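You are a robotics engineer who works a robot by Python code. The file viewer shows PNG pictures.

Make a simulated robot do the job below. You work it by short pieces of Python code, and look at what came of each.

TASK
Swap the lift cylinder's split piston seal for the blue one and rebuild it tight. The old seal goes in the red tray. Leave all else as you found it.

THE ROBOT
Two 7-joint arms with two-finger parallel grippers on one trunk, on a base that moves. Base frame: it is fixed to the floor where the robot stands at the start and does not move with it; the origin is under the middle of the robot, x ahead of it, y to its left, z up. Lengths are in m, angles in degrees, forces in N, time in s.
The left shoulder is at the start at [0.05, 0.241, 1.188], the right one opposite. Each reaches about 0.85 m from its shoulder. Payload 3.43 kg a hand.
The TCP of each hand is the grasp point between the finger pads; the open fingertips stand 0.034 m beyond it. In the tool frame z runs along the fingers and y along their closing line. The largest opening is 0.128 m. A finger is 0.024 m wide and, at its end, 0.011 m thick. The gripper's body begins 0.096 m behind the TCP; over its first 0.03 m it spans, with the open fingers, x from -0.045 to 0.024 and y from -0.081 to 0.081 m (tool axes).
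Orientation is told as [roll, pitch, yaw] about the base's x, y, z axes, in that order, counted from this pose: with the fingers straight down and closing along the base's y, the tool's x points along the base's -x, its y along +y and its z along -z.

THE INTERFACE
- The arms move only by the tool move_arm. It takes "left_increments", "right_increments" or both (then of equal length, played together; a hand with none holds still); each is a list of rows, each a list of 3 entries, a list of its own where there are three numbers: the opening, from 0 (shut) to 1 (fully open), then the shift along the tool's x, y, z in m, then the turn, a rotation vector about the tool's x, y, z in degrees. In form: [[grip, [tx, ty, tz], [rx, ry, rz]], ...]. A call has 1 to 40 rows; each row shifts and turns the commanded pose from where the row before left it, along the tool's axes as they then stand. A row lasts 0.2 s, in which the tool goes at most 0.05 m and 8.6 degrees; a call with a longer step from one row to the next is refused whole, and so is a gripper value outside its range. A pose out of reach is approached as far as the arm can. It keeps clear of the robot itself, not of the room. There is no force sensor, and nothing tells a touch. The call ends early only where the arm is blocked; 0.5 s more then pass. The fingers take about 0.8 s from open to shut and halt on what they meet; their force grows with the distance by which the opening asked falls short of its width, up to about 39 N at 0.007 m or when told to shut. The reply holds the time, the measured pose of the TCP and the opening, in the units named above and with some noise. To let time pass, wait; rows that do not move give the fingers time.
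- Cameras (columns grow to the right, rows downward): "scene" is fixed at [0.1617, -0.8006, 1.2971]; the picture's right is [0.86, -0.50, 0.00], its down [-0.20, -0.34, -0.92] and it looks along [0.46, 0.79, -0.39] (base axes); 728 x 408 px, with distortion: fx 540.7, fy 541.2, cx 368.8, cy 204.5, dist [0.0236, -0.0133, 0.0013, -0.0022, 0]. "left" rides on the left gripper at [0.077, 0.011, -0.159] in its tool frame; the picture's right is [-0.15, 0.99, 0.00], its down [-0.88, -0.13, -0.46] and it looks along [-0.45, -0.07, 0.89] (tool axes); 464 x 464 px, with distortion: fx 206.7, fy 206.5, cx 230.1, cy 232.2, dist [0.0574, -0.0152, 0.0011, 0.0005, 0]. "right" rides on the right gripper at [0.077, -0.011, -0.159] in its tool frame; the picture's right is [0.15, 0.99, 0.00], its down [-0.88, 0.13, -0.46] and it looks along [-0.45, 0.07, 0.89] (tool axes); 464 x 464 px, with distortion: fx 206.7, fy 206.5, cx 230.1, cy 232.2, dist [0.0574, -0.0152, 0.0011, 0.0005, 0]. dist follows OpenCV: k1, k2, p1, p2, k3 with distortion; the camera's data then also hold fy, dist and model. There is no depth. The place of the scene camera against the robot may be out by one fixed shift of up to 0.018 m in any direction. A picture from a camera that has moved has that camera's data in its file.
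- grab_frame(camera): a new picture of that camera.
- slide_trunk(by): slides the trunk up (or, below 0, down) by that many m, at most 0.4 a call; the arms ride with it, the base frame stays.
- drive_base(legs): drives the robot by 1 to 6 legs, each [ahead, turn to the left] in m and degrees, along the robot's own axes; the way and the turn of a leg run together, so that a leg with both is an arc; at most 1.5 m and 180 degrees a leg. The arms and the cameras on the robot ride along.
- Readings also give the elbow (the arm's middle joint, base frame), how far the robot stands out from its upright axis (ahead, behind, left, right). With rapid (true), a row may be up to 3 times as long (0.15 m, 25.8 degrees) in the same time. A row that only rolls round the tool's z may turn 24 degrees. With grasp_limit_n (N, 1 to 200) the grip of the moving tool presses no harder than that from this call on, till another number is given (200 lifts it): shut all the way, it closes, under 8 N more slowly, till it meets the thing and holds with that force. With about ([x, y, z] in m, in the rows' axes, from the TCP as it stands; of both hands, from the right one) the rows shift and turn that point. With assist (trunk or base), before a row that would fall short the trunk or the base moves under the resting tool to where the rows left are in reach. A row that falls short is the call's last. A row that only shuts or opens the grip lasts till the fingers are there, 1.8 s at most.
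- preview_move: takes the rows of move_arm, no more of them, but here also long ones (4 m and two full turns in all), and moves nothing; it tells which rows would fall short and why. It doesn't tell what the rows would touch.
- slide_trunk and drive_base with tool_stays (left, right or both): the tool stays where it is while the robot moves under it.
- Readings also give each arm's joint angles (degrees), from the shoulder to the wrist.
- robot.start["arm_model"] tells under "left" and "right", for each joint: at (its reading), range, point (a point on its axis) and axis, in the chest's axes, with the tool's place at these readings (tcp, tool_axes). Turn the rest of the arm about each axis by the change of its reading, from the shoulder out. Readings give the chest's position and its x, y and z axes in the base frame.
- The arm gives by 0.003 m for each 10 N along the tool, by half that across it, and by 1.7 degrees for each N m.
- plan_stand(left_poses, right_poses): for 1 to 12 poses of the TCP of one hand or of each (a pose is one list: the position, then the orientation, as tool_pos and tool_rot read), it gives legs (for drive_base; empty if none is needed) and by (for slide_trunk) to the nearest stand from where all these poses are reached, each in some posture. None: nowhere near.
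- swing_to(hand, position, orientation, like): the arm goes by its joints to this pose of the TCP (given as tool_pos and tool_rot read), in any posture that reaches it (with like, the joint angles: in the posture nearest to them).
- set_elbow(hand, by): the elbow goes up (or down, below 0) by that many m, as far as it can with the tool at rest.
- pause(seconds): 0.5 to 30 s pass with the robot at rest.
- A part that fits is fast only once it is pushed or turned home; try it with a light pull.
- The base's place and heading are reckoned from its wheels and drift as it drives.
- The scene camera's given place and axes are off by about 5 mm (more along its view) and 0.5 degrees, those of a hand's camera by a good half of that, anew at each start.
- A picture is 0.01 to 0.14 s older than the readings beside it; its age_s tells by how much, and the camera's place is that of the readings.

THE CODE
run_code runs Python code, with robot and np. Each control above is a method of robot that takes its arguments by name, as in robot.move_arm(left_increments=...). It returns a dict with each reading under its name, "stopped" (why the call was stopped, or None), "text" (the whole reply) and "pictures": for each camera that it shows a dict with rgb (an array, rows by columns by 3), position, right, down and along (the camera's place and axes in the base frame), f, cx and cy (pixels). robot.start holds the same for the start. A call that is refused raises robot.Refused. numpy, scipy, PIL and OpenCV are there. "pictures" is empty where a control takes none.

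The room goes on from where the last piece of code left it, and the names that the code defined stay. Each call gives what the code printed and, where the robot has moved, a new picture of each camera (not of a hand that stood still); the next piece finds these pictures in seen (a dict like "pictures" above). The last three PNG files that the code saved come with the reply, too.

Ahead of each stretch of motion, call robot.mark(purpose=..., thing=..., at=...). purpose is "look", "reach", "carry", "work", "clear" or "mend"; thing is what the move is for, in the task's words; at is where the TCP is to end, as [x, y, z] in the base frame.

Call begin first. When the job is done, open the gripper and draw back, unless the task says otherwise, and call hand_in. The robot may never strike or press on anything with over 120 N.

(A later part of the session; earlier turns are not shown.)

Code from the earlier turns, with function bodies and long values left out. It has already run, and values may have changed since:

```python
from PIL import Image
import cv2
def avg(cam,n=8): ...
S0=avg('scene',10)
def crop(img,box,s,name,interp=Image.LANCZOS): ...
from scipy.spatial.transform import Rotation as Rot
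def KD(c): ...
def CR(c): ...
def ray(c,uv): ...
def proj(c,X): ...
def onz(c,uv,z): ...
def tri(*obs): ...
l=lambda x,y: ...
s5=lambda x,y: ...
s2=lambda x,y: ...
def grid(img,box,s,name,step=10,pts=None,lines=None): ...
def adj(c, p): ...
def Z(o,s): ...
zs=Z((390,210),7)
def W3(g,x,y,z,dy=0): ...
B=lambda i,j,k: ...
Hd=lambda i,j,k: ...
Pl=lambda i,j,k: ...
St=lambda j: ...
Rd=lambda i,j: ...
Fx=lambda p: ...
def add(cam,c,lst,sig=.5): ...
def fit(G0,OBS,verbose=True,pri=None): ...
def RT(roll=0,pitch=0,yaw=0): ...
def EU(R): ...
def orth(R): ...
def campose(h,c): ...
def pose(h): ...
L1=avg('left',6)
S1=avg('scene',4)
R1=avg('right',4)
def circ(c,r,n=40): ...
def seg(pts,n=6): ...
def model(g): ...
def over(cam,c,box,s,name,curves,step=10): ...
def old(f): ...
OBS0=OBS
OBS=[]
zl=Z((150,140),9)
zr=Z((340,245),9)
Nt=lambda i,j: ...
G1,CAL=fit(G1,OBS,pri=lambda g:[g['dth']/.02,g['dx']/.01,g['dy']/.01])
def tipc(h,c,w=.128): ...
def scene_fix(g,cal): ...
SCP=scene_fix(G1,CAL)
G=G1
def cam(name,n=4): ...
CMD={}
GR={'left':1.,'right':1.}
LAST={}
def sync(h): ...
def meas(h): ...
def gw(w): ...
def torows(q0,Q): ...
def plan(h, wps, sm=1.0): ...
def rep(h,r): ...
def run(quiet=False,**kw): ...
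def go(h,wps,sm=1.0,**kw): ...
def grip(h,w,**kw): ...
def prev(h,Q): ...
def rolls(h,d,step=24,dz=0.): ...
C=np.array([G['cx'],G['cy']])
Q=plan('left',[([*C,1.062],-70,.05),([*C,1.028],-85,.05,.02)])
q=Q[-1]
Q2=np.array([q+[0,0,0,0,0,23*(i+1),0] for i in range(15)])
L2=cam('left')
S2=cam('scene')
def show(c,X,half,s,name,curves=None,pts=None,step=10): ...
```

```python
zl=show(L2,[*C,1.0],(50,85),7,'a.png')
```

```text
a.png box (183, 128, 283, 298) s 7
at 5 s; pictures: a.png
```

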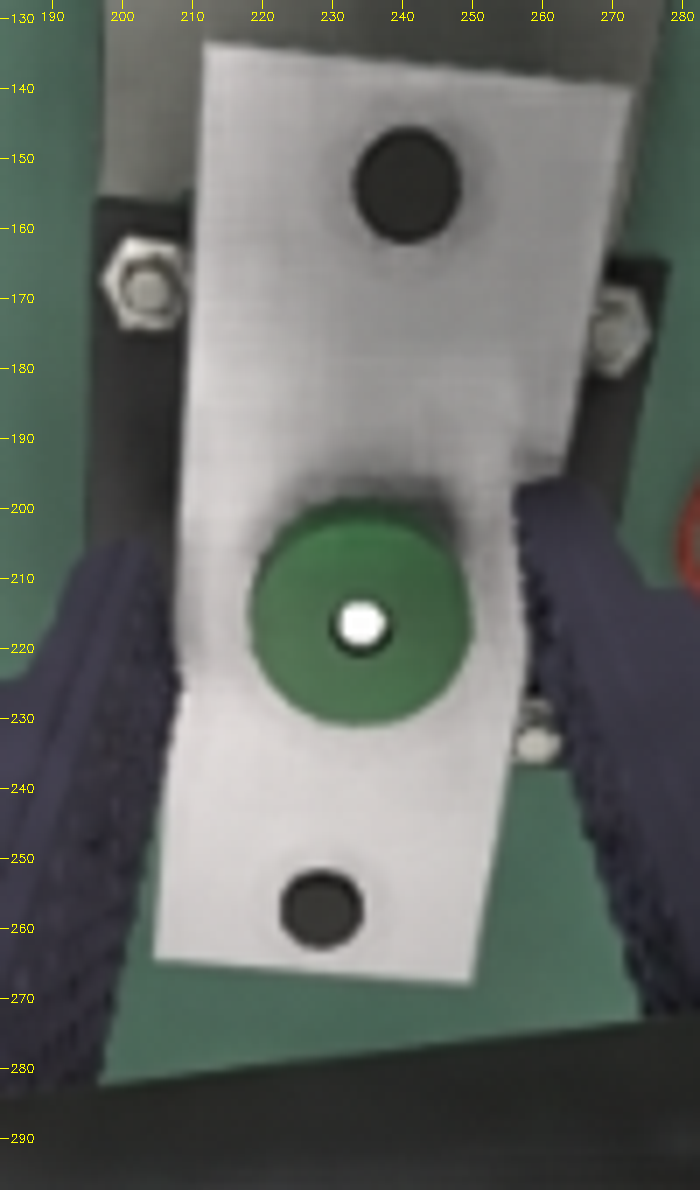

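```python
add('left',L2['raw'],[(Pl(-1,1,1),zl(204,42)),(Pl(1,1,1),zl(633,88)),(Pl(1,-1,1),zl(473,985)),(Pl(-1,-1,1),zl(153,960)),(St(1),zl(407,186)),(St(-1),zl(321,913)),(lambda g:W3(g,0,0,g['zk']),zl(361,624)),(Nt(-1,1),zl(146,284)),(Hd(-1,1,1),zl(95,197)),(Hd(1,1,1),zl(670,260))],.35)
p,R=campose('left',L1)
Ft=lambda p,R,w,i,j:(lambda g:p+R@[i*.012,j*(w/2+g['ew']),.034])
add('left',L1,[(Ft(p,R,.128,1,-1),(164.8,210.3)),(Ft(p,R,.128,-1,-1),(171.3,231.5)),(Ft(p,R,.128,1,1),(296.5,191.3)),(Ft(p,R,.128,-1,1),(296.5,213.5))],.6)
add('scene',S0,[(old(Ft(p,R,.128,1,1)),(423.3,179.2))],.7)
G['ew']=0.
PRI=lambda g:[g['dth']/.02,g['dx']/.01,g['dy']/.01,g['ew']/.001]
G,CAL=fit(G,OBS,pri=PRI); SCP=scene_fix(G,CAL); C=np.array([G['cx'],G['cy']]); YAW=np.degrees(G['yaw'])
```

```text
{'cx': (np.float64(0.546), np.float64(0.0002)), 'cy': (np.float64(-0.3776), np.float64(0.0002)), 'yaw': (np.float64(-0.0786), np.float64(0.0029)), 'zt': (np.float64(0.861), np.float64(0.001)), 'a': (np.float64(0.0844), np.float64(0.0003)), 'b': (np.float64(0.0543), np.float64(0.0003)), 'zb': (np.float64(0.8752), np.float64(0.001)), 'h': (np.float64(0.0448), np.float64(0.0002)), 'zh0': (np.float64(0.9466), np.float64(0.0008)), 'zh1': (np.float64(0.9575), np.float64(0.0007)), 'l': (np.float64(0.0701), np.float64(0.0003)), 'w': (np.float64(0.0271), np.float64(0.0002)), 'zp0': (np.float64(0.9841), np.float64(0.0008)), 'zp1': (np.float64(0.9925), np.float64(0.0007)), 'pyaw': (np.float64(-0.0013), np.float64(0.0024)), 's': (np.float64(0.0561), np.float64(0.0003)), 'zs': (np.float64(0.9953), np.float64(0.0007)), 'zk': (np.float64(1.0069), np.float64(0.0007)), 'r': (np.float64(0.0351), np.float64(0.0002)), 'mx': (np.float64(0.4709), np.float64(0.0014)), 'my': (np.float64(-0.0587), np.float64(0.0013)), 'mz': (np.float64(0.8634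), np.float64(0.0015)), 'sx': (np.float64(0.6073), np.float64(0.0046)), 'sy': (np.float64(0.3102), np.float64(0.0058)), 'sz': (np.float64(0.8693), np.float64(0.0058)), 'dx': (np.float64(-0.0004), np.float64(0.0007)), 'dy': (np.float64(-0.0076), np.float64(0.001)), 'dth': (np.float64(-0.0057), np.float64(0.0034)), 'zn': (np.float64(0.9645), np.float64(0.0008)), 'ew': (np.float64(0.0011), np.float64(0.0004))}
{'scene': array([ 0.0005,  0.0162, -0.0057, -0.0004,  0.0052, -0.0012]), 'left': array([-0.0009,  0.0009, -0.0017,  0.0042,  0.0008, -0.0048]), 'right': array([ 0.0006, -0.0017, -0.0001, -0.0014, -0.0005,  0.0056])}
[ 0.8 -1.1  0.4 -0.4  0.7  0.  -0.6 -0.1 -0.3 -0.3 -0.5 -0.6 -0.3 -0.1 -0.3 -0.   0.4  0.8 -0.3  0.   0.6 -0.2  0.5 -0.5  0.1 -0.6  0.3  0.1  0.6 -0.4 -0.2
 -0.1  0.1  0.  -0.1 -0.1 -0.1  0.5 -0.5  0.8 -0.1  2.  -0.3 -0.2 -0.3  1.   0.2 -0.1 -1.3  0.8 -0.3  0.3  0.3 -0.  -0.7  0.2  0.2 -0.4 -0.1  0.1 -0.3 -0.3
 -0.3  0.1  1.4  0.1 -0.3 -0.2 -0.  -0.7 -0.9 -0.3 -0.  -0.2  0.7  0.3  0.  -0.3 -0.   0.4 -0.9 -0.2  0.9 -0.2  0.5  0.7 -0.4  0.8  0.7 -1.2 -0.9 -0.3  0.
  1.   0.5  0.7 -0.   0.9 -0.2  1.1  0.2  0.7 -0.4  1.4 -0.6  1.  -0.2 -0.3 -0.7  0.2  0.6 -0.5 -0.3 -0.1 -0.1 -1.   0.1 -0.5 -0.3 -0.1  0.2  0.4 -0.2 -0.1
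 -0.1 -0.1 -0.6 -1.2 -0.1 -0.7 -0.7 -1.6  0.5 -1.2 -0.3  0.1  0.3 -1.3 -0.1  0.1  1.3 -0.4 -1.   2.2 -0.5  0.5  1.1 -0.1  1.5 -0.3  0.8 -0.6  0.8  0.8  0.1
 -0.5]
at 5 s; pictures: none, as the robot has not moved
```

```python
sync('left')
go('left',[([*C,1.0285],-80,.04,.02)],sm=.5)
w=grip('left',0)
robot.mark(purpose='work',thing='green knob',at=[*C,1.0285])
run(left=rolls('left',30,10))
L3=cam('left'); S3=cam('scene')
show(L3,[*C,1.0],80,6,'a.png',model(G)); show(S3,[*C,.96],100,5,'b.png',model(G))
```

```text
left at [  0.5486  -0.3765   1.0275  -0.122   -0.2213 -80.0731] err mm/deg [ 2.5  1.1 -1.  -0.1 -0.2 -0.1] w 0.0402 j [101.1, -2.1, -91.7, 65.9, -78.9, 92.4, -162.7] t 5.5 
left at [  0.5469  -0.3781   1.0279   0.1299  -0.188  -80.0872] err mm/deg [ 0.9 -0.5 -0.6  0.1 -0.2 -0.1] w 0.0303 j [101.2, -2.2, -91.8, 66.0, -79.0, 92.4, -162.5] t 6.1 
left at [  0.5474  -0.3773   1.0287  -0.1046   0.1126 -49.6367] err mm/deg [ 1.3  0.3  0.2 -0.1  0.1  0.4] w 0.0303 j [101.9, -2.4, -92.9, 65.6, -77.7, 91.9, -132.4] t 7.3 
a.png box (150, 133, 310, 293) s 6
b.png box (374, 169, 574, 369) s 5
at 7 s; pictures: scene, left, a.png, b.png
```

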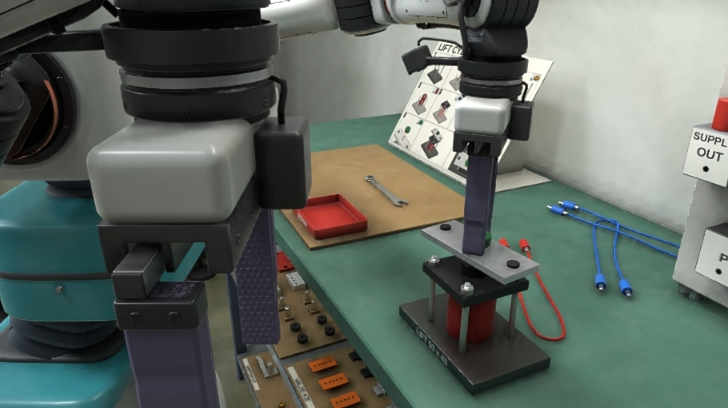

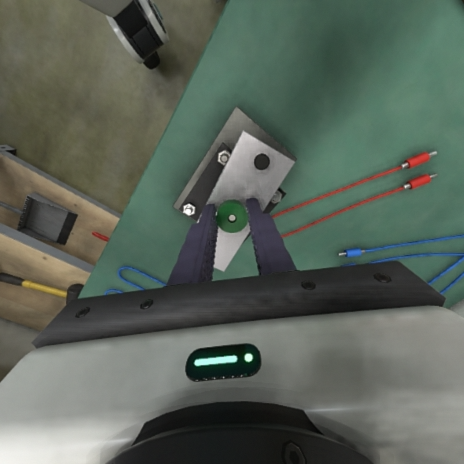

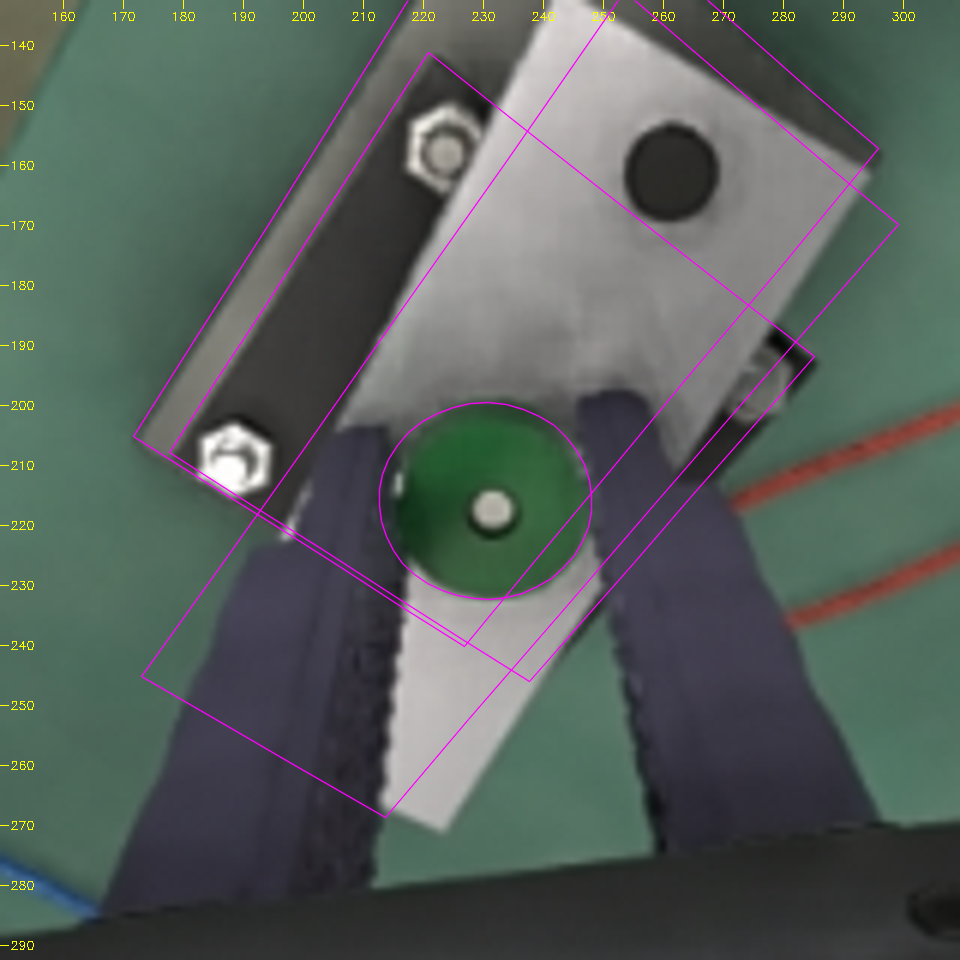

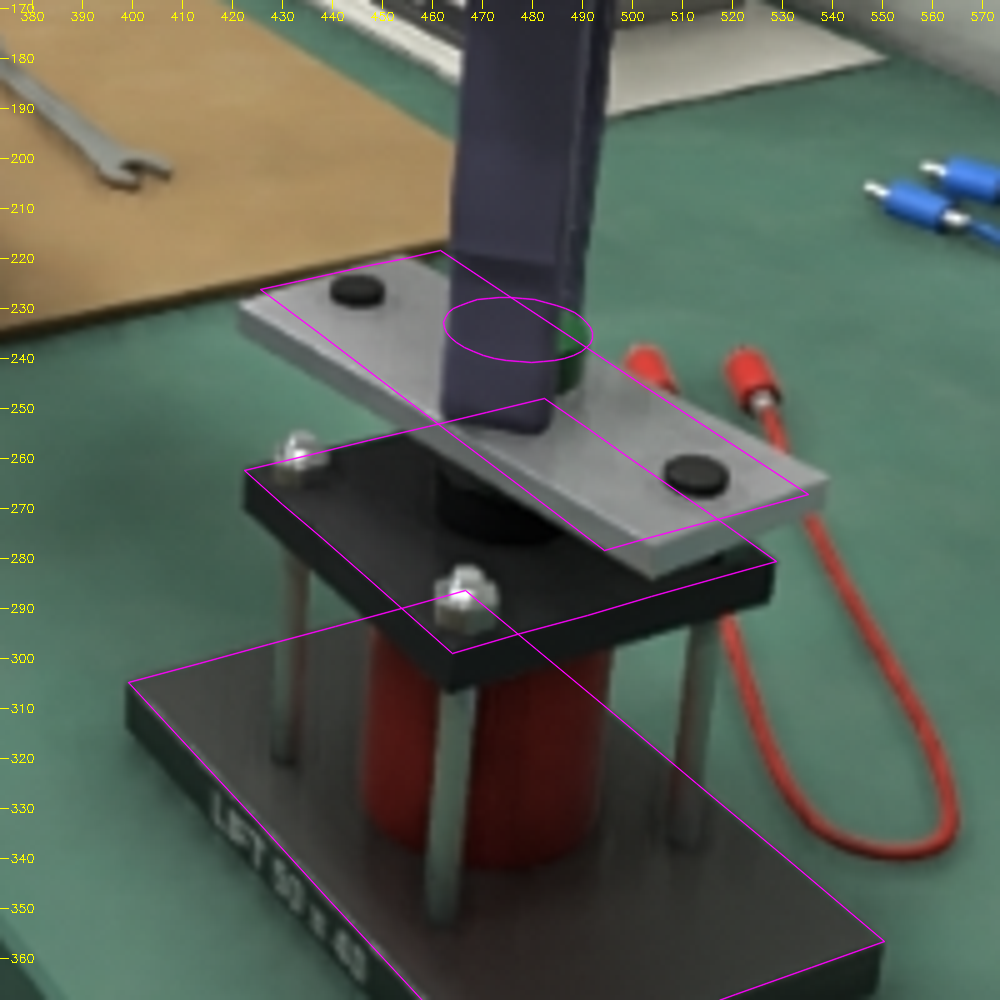

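```python
run(left=rolls('left',96))
L3=cam('left'); S3=cam('scene')
show(L3,[*C,1.0],80,6,'a.png',model(G)); show(S3,[*C,.96],100,5,'b.png',model(G))
```

```text
left at [ 0.5468 -0.3769  1.0282  0.1457  0.2137 46.2743] err mm/deg [ 0.7  0.7 -0.3  0.1  0.2  0.3] w 0.0303 j [106.4, -2.9, -99.8, 65.4, -70.4, 87.3, -38.0] t 8.5 
a.png box (151, 133, 311, 293) s 6
b.png box (374, 169, 574, 369) s 5
at 8 s; pictures: scene, left, a.png, b.png
```

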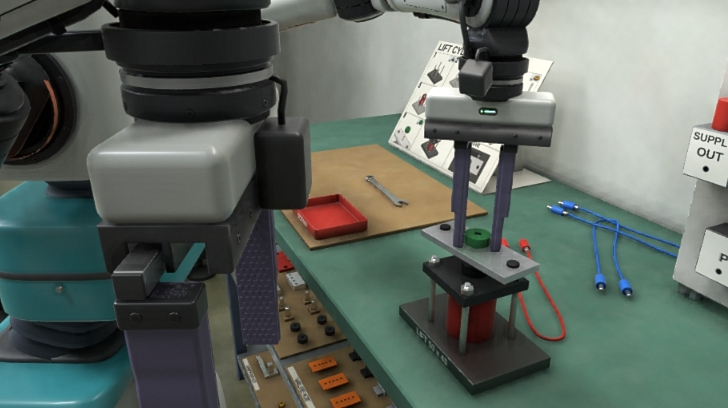

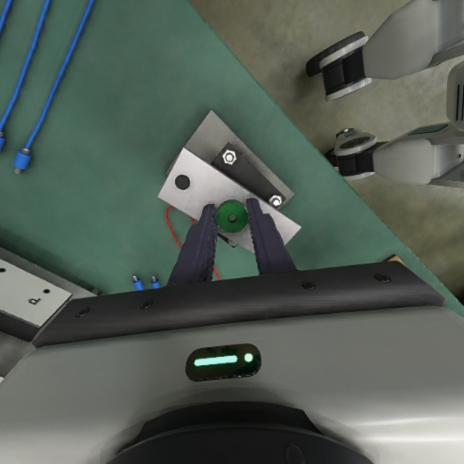

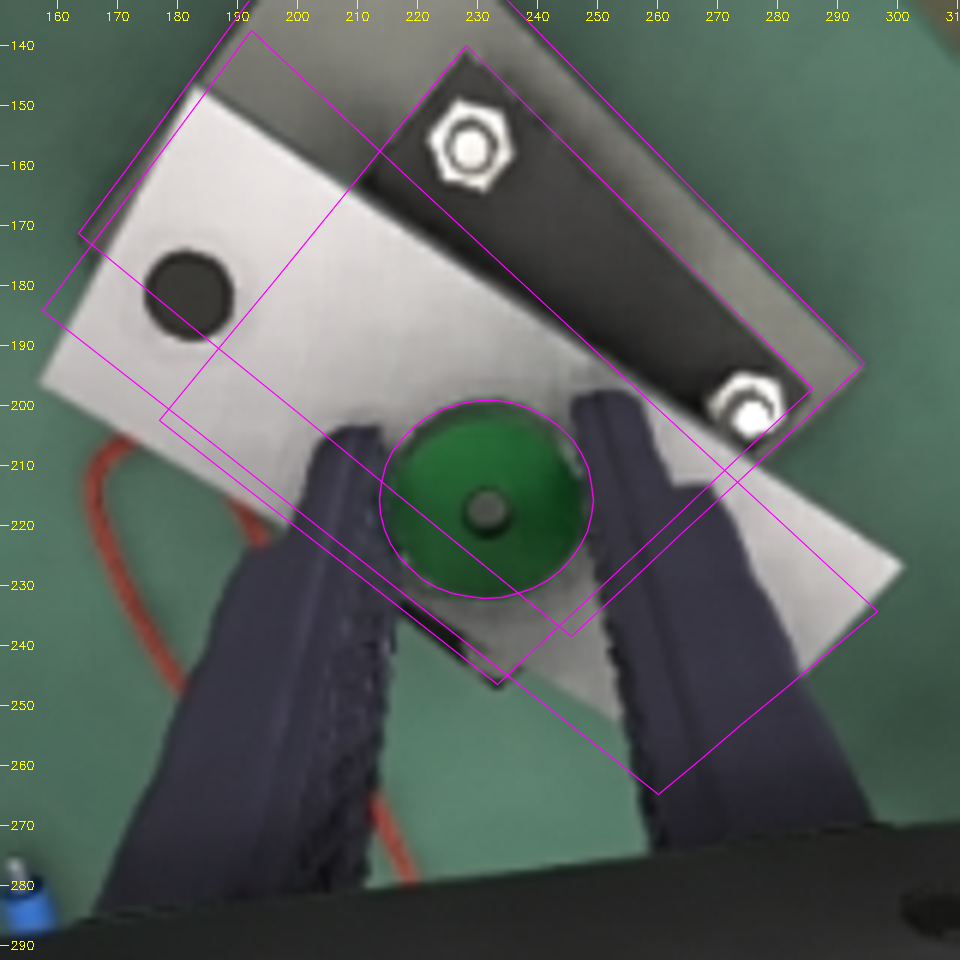

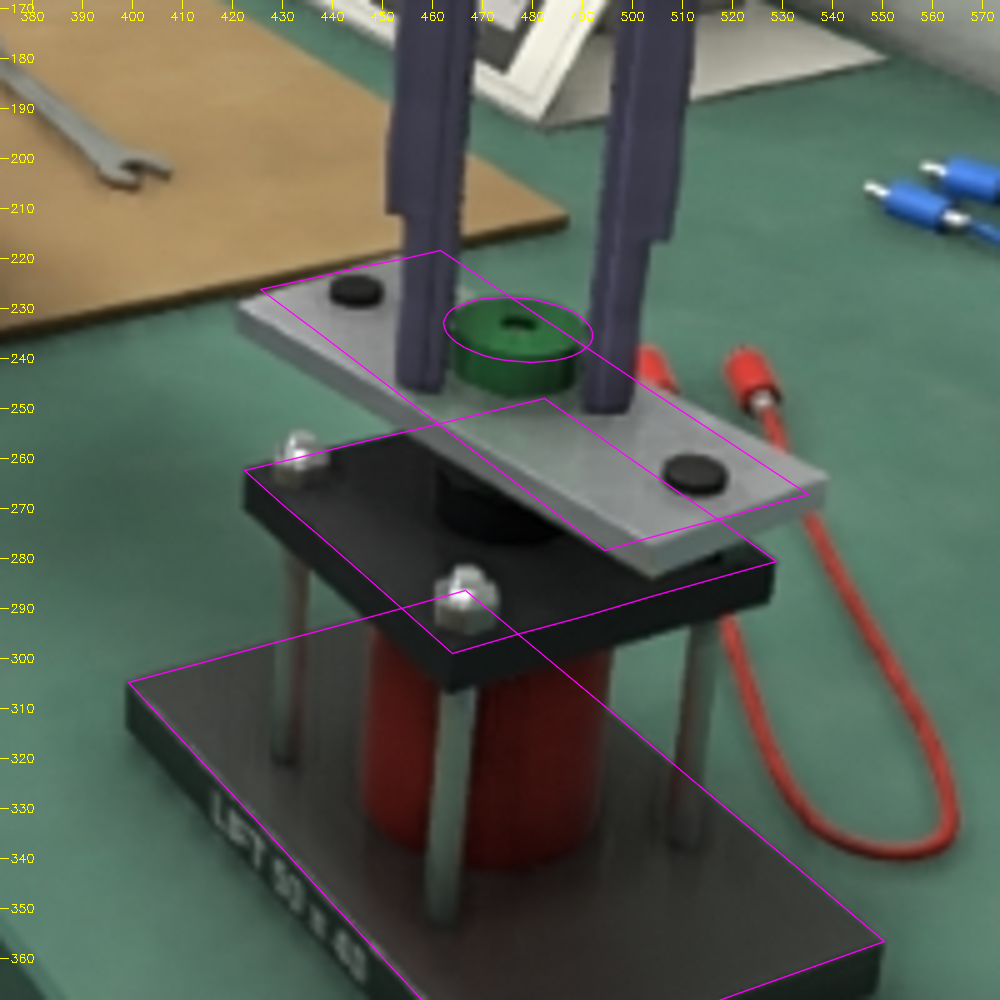

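```python
run(left=rolls('left',180))
L4=cam('left'); S4=cam('scene')
def side(ims,box,s,name,step=10):
    Image.fromarray(np.hstack([grid(i['rgb'],box,s,None,step) for i in ims])).save(name)
side([S0,S3,S4],(452,218,502,258),10,'a.png')
side([L2,L3,L4],(207,193,257,243),10,'b.png')
```

```text
left at [  0.5476  -0.3776   1.0281   0.0998  -0.4125 226.2577] err mm/deg [ 1.6  0.  -0.4  0.1 -0.4  0.3] w 0.0303 j [118.7, -7.0, -119.3, 65.7, -49.2, 75.7, 135.4] t 10.4
at 10 s; pictures: scene, left, a.png, b.png
```

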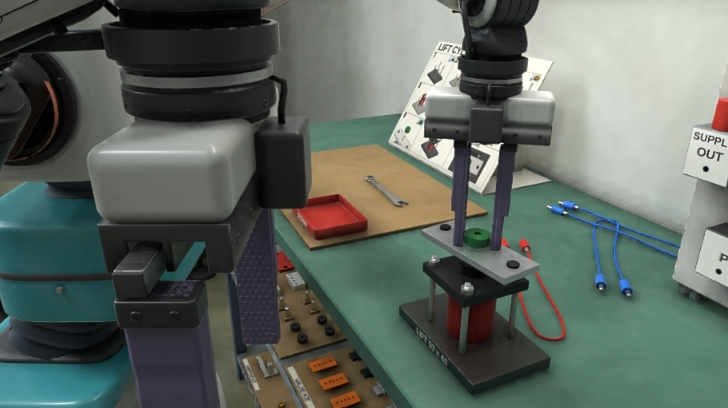

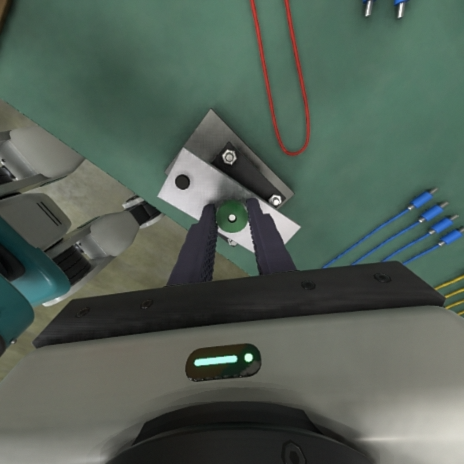

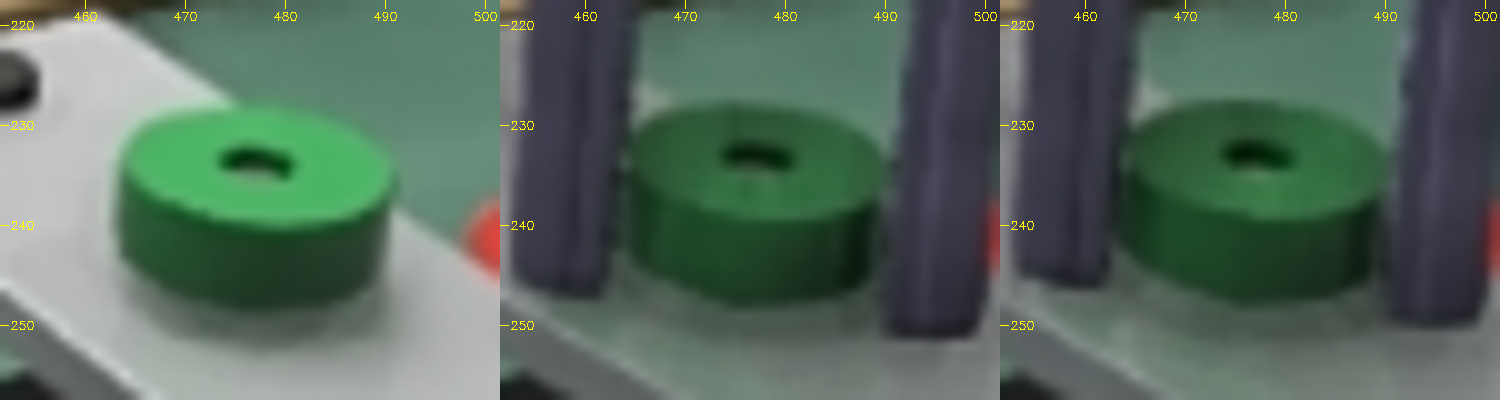

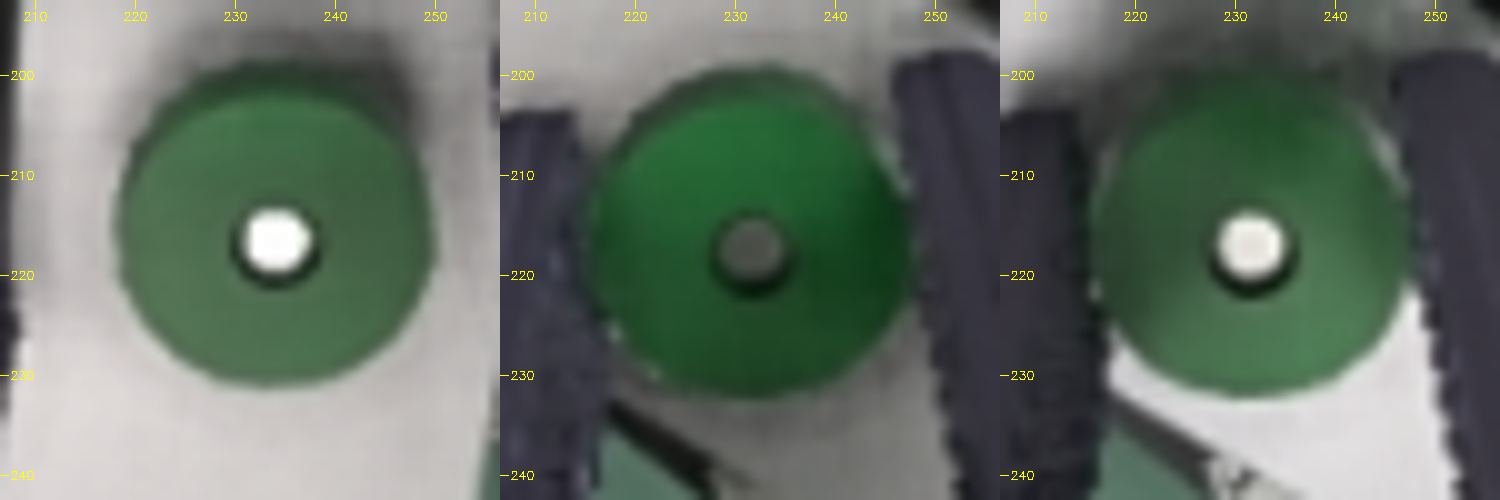

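```python
def Qof(h,q=None,w=None,yaw=None,z=None):
    q=(np.r_[CMD[h],GR[h]] if q is None else q).copy()
    if w is not None: q[6]=gw(w)
    if yaw is not None: q[5]=yaw
    if z is not None: q[2]=z
    return q
def rollQ(q,yaw,dz=0.,step=24):
    d=yaw-q[5]; n=max(1,int(np.ceil(abs(d)/step-1e-9))); return [q+np.array([0,0,dz,0,0,d,0])*(i+1)/n for i in range(n)]
def stroke(h,y0,y1,wopen,z0,dz,**kw):
    Q=[Qof(h,w=wopen)]; Q+=rollQ(Q[-1],y0)
    if abs(z0-Q[-1][2])>1e-5: Q.append(Qof(h,Q[-1],z=z0))
    Q.append(Qof(h,Q[-1],w=0)); Q+=rollQ(Q[-1],y1)
    if dz: Q.append(Qof(h,Q[-1],z=z0+dz))
    return run(**{h:np.array(Q)},**kw)
try:
    stroke('left',-84,226,.038,1.029,.003)
except robot.Refused as e: print(e)
L5=cam('left'); S5=cam('scene')
side([S0,S4,S5],(452,213,502,263),10,'a.png')
```

```text
left at [  0.5474  -0.3768   1.0297  -0.2293  -0.379  226.4467] err mm/deg [ 1.3  0.8 -2.3 -0.2 -0.4  0.4] w 0.0304 j [118.0, -6.6, -118.2, 65.6, -50.3, 76.5, 135.9] t 18.1
at 18 s; pictures: scene, a.png
```

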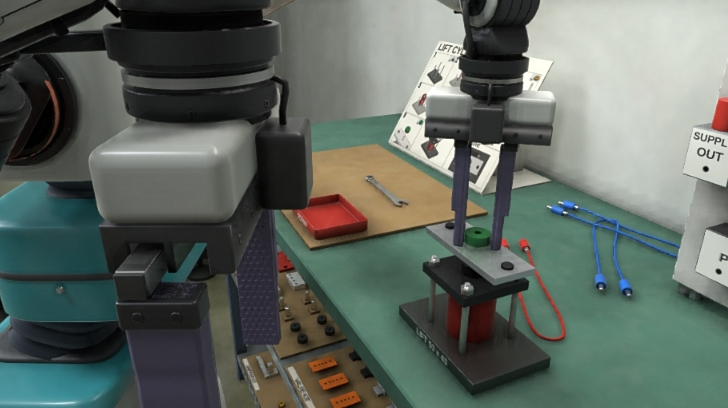

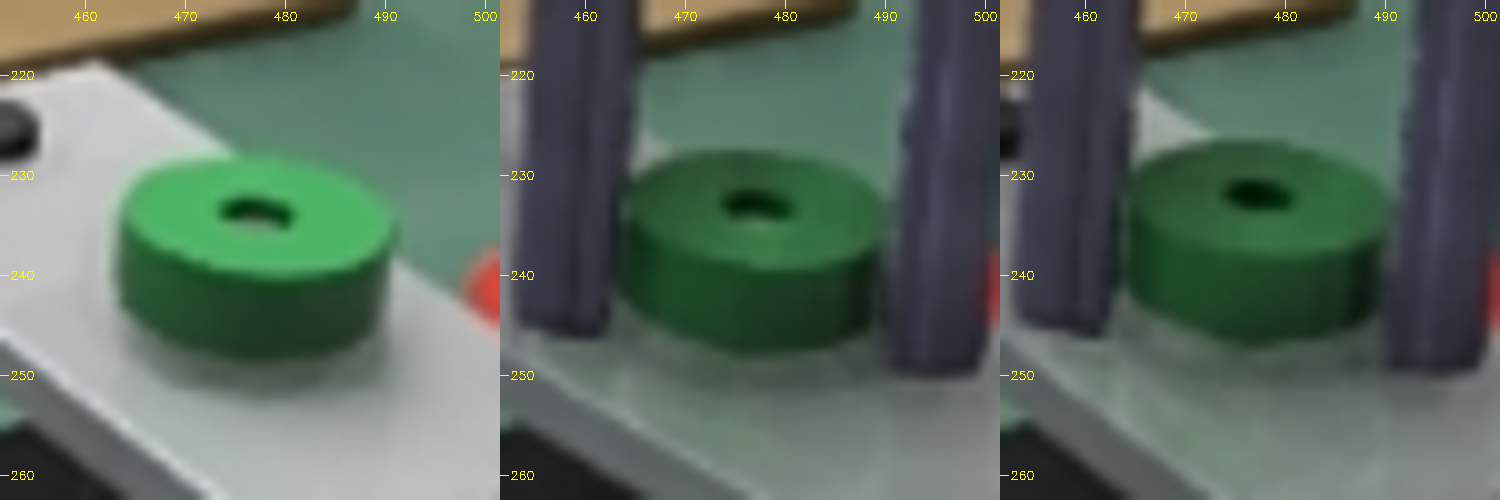

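```python
def stroke(h,y0,y1,wopen,z0,dz,**kw):
    Q=[Qof(h,w=wopen,)]; Q+=rollQ(Q[-1],y0,z0-Q[-1][2])
    Q.append(Qof(h,Q[-1],w=0)); Q+=rollQ(Q[-1],y1,dz)
    return run(**{h:np.array(Q)},**kw)
try:
    stroke('left',-84,250,.038,1.030,.0035)
except robot.Refused as e: print('REFUSED',e)
S6=cam('scene')
side([S0,S5,S6],(452,213,502,263),10,'a.png')
```

```text
left at [  0.5467  -0.3768   1.0296  -0.2305  -0.293  250.2557] err mm/deg [ 0.6  0.8 -3.9 -0.2 -0.3  0.3] w 0.0303 j [119.7, -7.6, -121.0, 65.7, -47.1, 74.9, 158.5] t 25.6
at 26 s; pictures: scene, left, a.png
```

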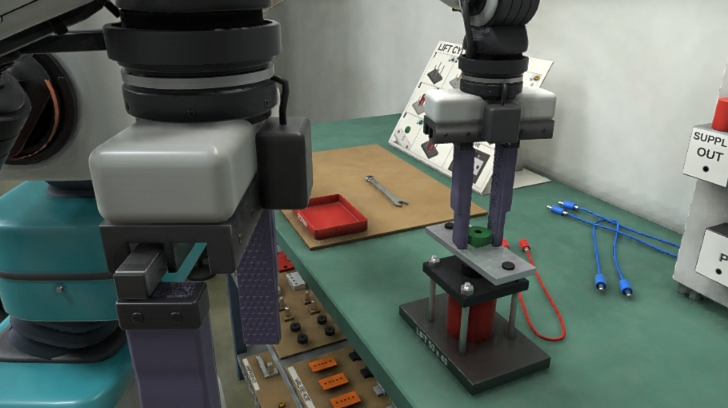

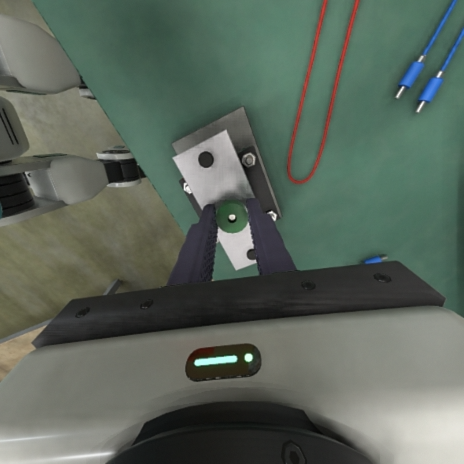

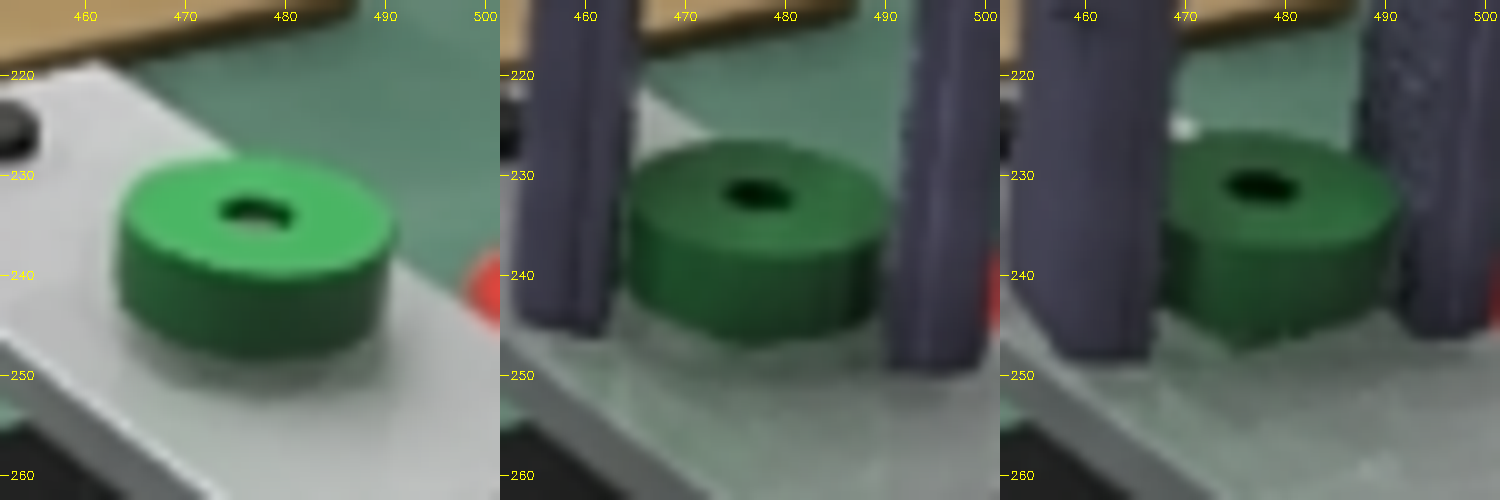

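```python
z0=1.031
for k in range(3):
    stroke('left',-84,250,.038,z0,.0035)
    e=meas('left')-CMD['left']
    if e[2]>-.002: break
    z0+=.001
S7=cam('scene')
side([S0,S6,S7],(452,213,502,263),10,'a.png')
```

```text
left at [  0.5473  -0.3781   1.0302  -0.0783  -0.1943 250.2885] err mm/deg [ 1.2 -0.5 -4.3 -0.1 -0.2  0.3] w 0.0306 j [119.0, -7.3, -119.7, 65.5, -48.6, 75.7, 159.3] t 33.3 
left at [  0.5464  -0.3783   1.0339  -0.0722  -0.1342 250.3241] err mm/deg [ 0.4 -0.7 -1.6 -0.1 -0.1  0.3] w 0.0302 j [118.5, -6.9, -118.3, 65.1, -49.9, 77.0, 159.6] t 40.9
at 41 s; pictures: scene, left, a.png
```

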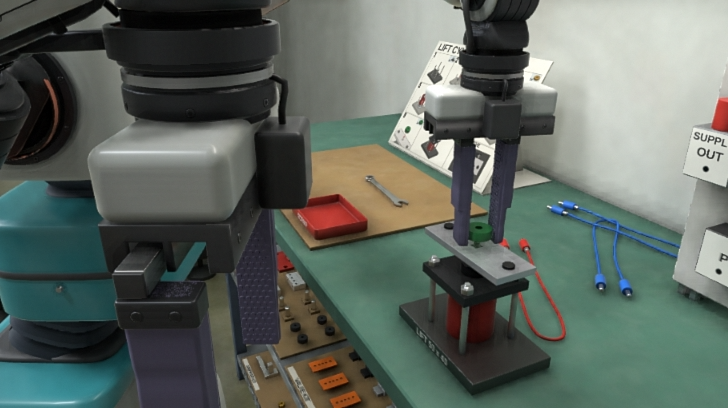

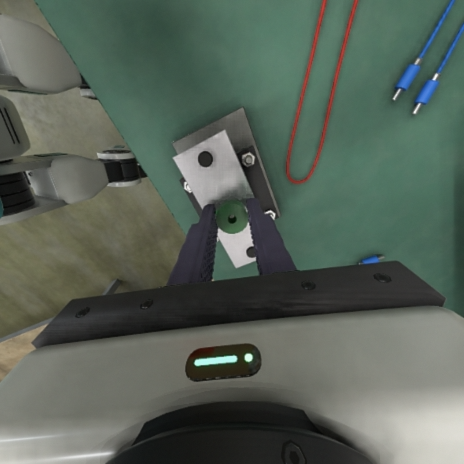

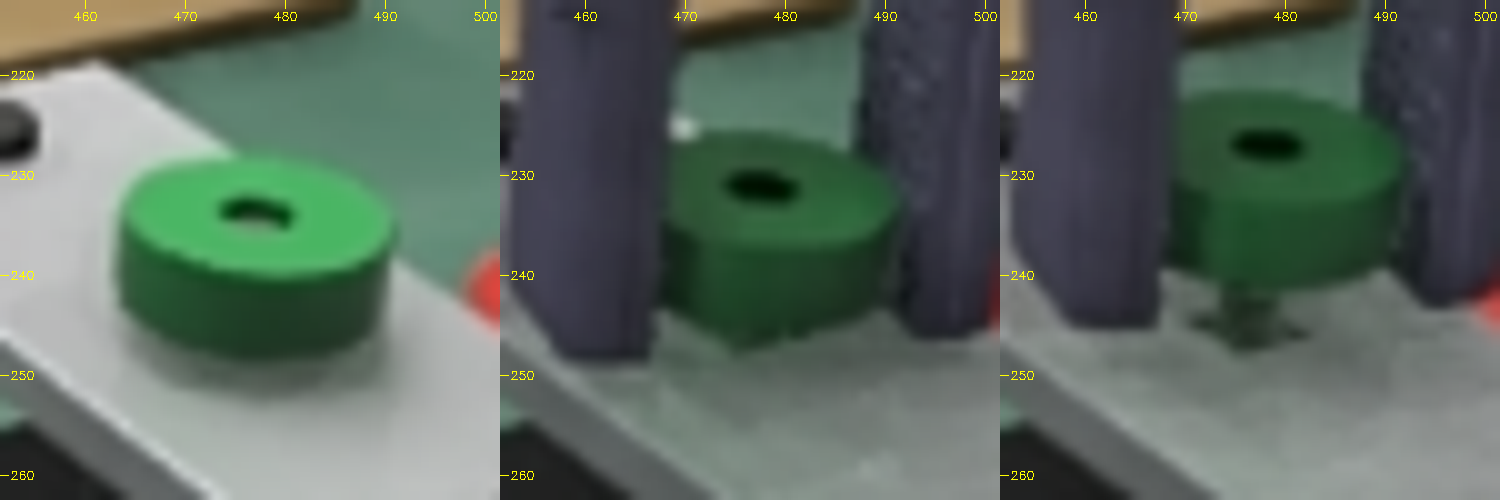

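```python
def ortho(c,z,x0,x1,y0,y1,res,name=None,tick=.05,curves=None):
    # image: up = +x, left = +y
    xs=np.arange(x1,x0,-res); ys=np.arange(y1,y0,-res); X,Y=np.meshgrid(xs,ys,indexing='ij')
    Pw=np.c_[X.ravel(),Y.ravel(),np.full(X.size,z)]; Yc=(Pw-c['position'])@CR(c).T
    K,D=KD(c); x=Yc[:,0]/Yc[:,2]; y=Yc[:,1]/Yc[:,2]; r2=x*x+y*y; f=1+D[0]*r2+D[1]*r2**2
    u=K[0,0]*(x*f+2*D[2]*x*y+D[3]*(r2+2*x*x))+K[0,2]; v=K[1,1]*(y*f+D[2]*(r2+2*y*y)+2*D[3]*x*y)+K[1,2]
    u[(Yc[:,2]<=0)|(r2>3)]=-99
    im=cv2.remap(c['rgb'],u.reshape(X.shape).astype('f4'),v.reshape(X.shape).astype('f4'),cv2.INTER_CUBIC)
    if tick:
        for a in np.arange(np.ceil(x0/tick)*tick,x1,tick):
            i=int(round((x1-a)/res)); cv2.line(im,(0,i),(8,i),(255,255,0),1); cv2.putText(im,'%.3f'%a,(10,i+4),0,.4,(255,255,0),1)
        for a in np.arange(np.ceil(y0/tick)*tick,y1,tick):
            j=int(round((y1-a)/res)); cv2.line(im,(j,0),(j,8),(255,255,0),1); cv2.putText(im,'%.3f'%a,(j-20,20),0,.4,(255,255,0),1)
    if curves is not None:
        for L in curves:
            o=np.array(c['position']); L=o+(L-o)*((z-o[2])/(L[:,2]-o[2]))[:,None]
            cv2.polylines(im,[np.int32(np.round(np.c_[(y1-L[:,1])/res,(x1-L[:,0])/res]*16))],False,(255,0,255),1,cv2.LINE_AA,4)
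    if name: Image.fromarray(im).save(name)
    return im
Sw=dict(S0,**SCP)
ortho(Sw,.862,.38,.95,-.7,.45,.0008,'a.png')
ortho(adj(L1,CAL['left']),.861,.38,.95,-.7,.45,.0008,'b.png');
```

```text
at 41 s; pictures: a.png, b.png
```

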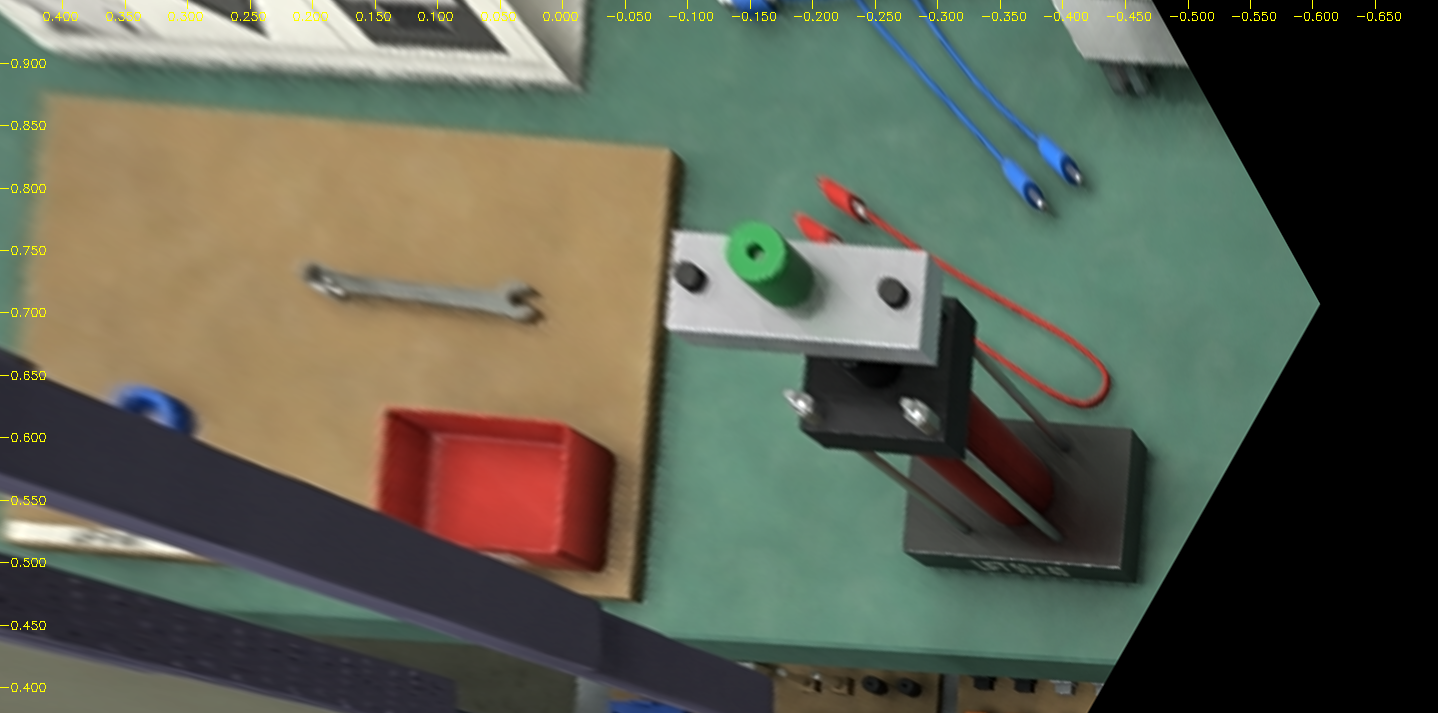

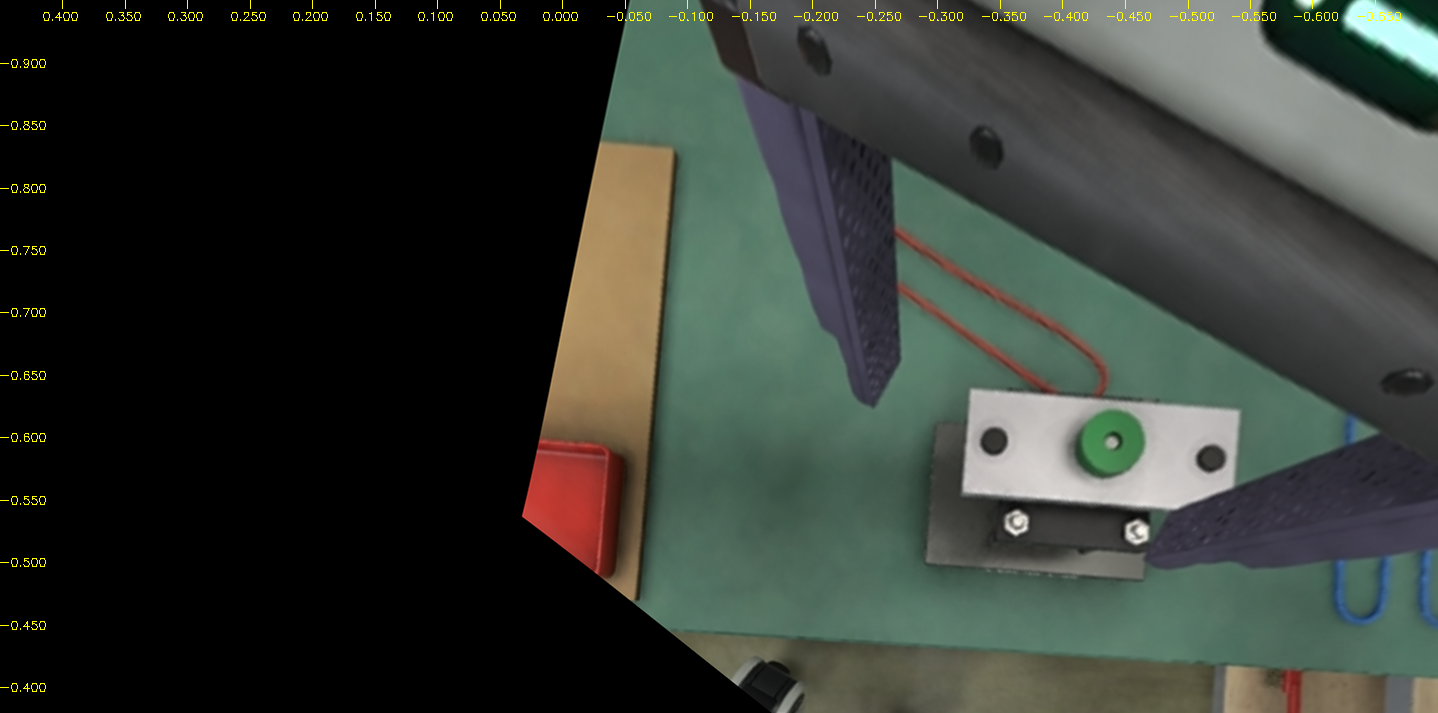

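```python
robot.mark(purpose='carry',thing='green knob',at=[0.78,-0.035,0.9])
go('left',[([*C,1.046],None,None,.008),([*C,1.062],None,None,.02)],sm=.5)
S7=cam('scene'); L7=cam('left')
show(S7,[*C,1.01],40,12,'a.png'); show(L7,[*C,1.0],50,10,'b.png')
```

```text
left at [  0.5477  -0.377    1.06    -0.1471  -0.0992 250.2972] err mm/deg [ 1.7  0.6 -2.  -0.1 -0.1  0.3] w 0.0302 j [120.5, -6.9, -116.8, 63.2, -48.7, 80.2, 158.6] t 41.8 
a.png box (437, 191, 517, 271) s 12
b.png box (180, 154, 280, 254) s 10
at 42 s; pictures: scene, left, a.png, b.png
```

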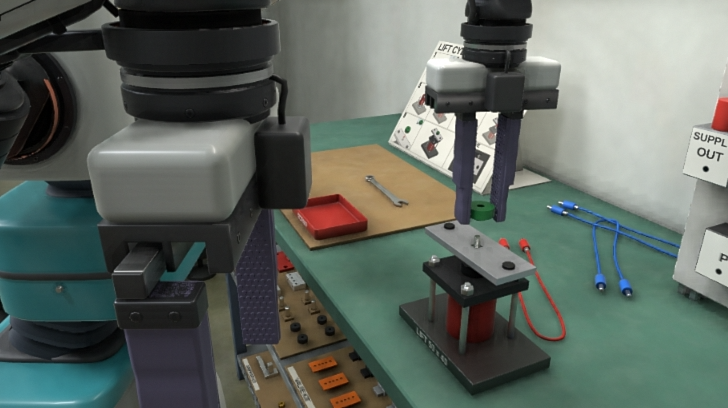

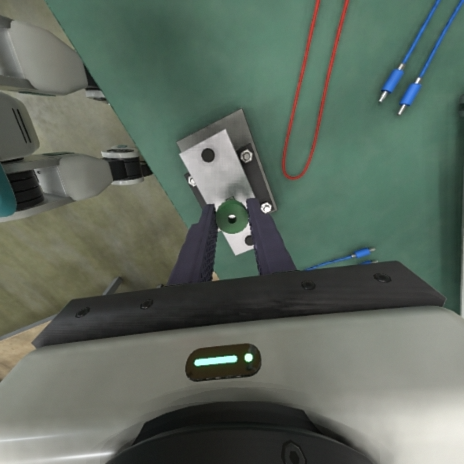

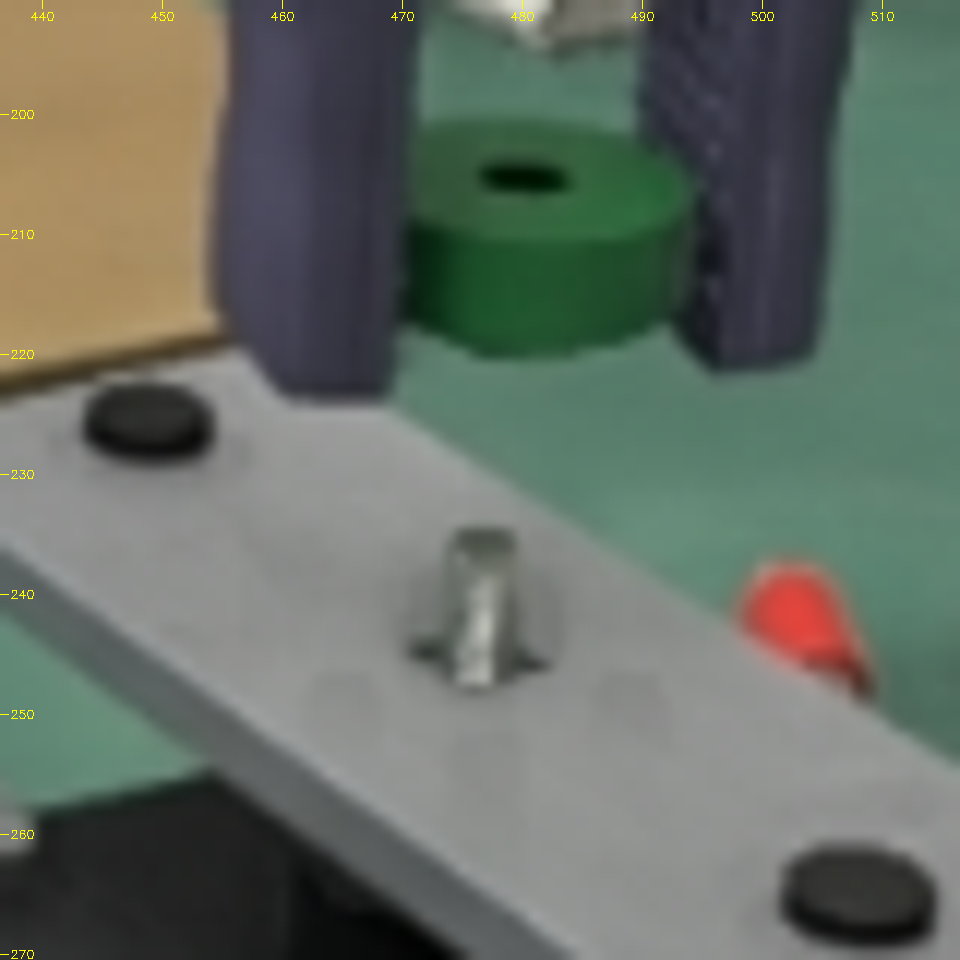

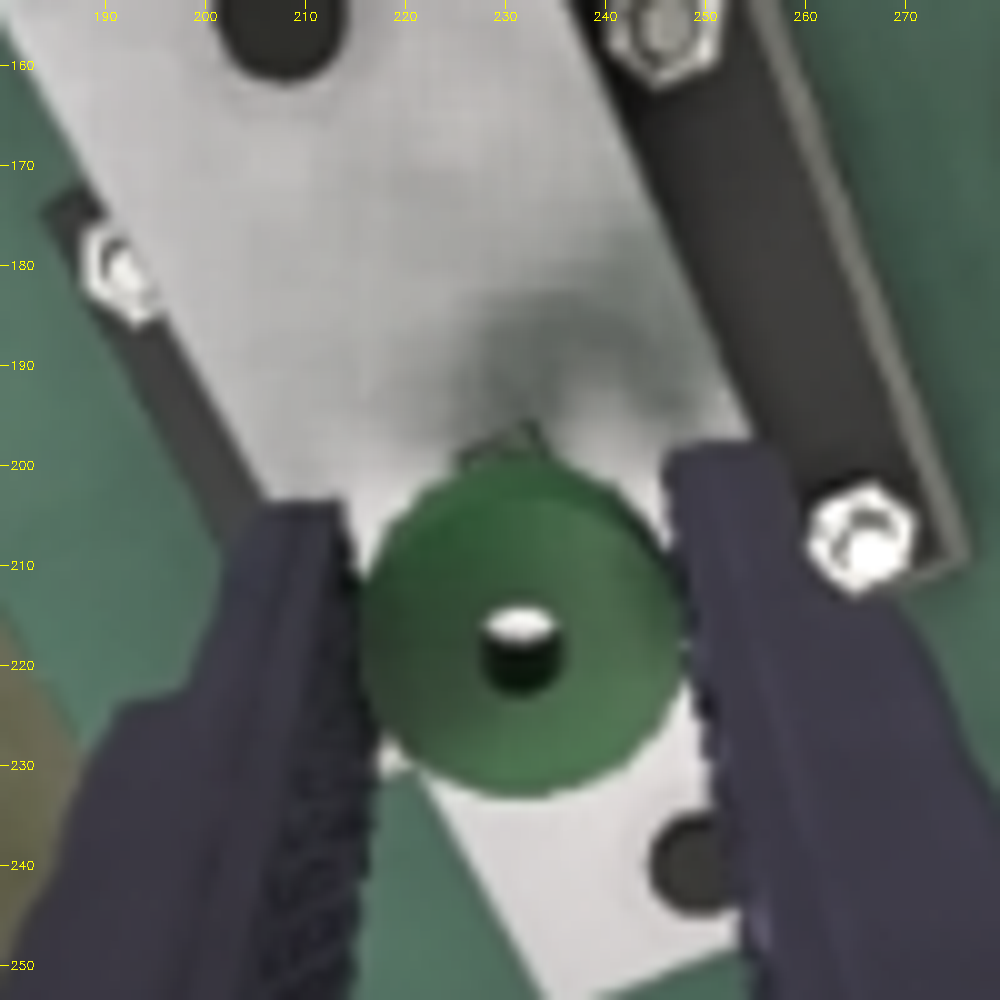

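```python
def zon(c,uv,xy):
    o,d=ray(c,uv); t=np.dot(np.array(xy)-o[:2],d[:2])/np.dot(d[:2],d[:2]); return o+t*d
print('knob top',zon(S7,(480,205.2),C),'stud top',zon(S7,(476.8,235.8),C))
CMD['left']+=[.0012,.0002,-.0018,0,0,.3]
KN=np.array([0.775,-0.035])
go('left',[([.60,-.30,1.06],225,None,.045),([.76,-.055,.96],150,None,.05),([*KN,.925],140,None,.035),([*KN,.900],140,None,.015)])
L8=cam('left'); S8=cam('scene')
show(S8,[*KN,.87],40,12,'a.png'); show(L8,[*KN,.87],50,10,'b.png')
```

```text
knob top [ 0.5466 -0.378   1.0434] stud top [ 0.546  -0.3775  1.0048]
left at [  0.7744  -0.0376   0.9009   0.1101  -0.1549 140.123 ] err mm/deg [-0.6 -2.6  0.9  0.1 -0.2  0.1] w 0.0302 j [105.3, 49.9, -122.7, 83.8, -77.2, 70.8, 18.3] t 45.3 
a.png box (408, 164, 488, 244) s 12
b.png box (179, 164, 279, 264) s 10
at 45 s; pictures: scene, left, a.png, b.png
```

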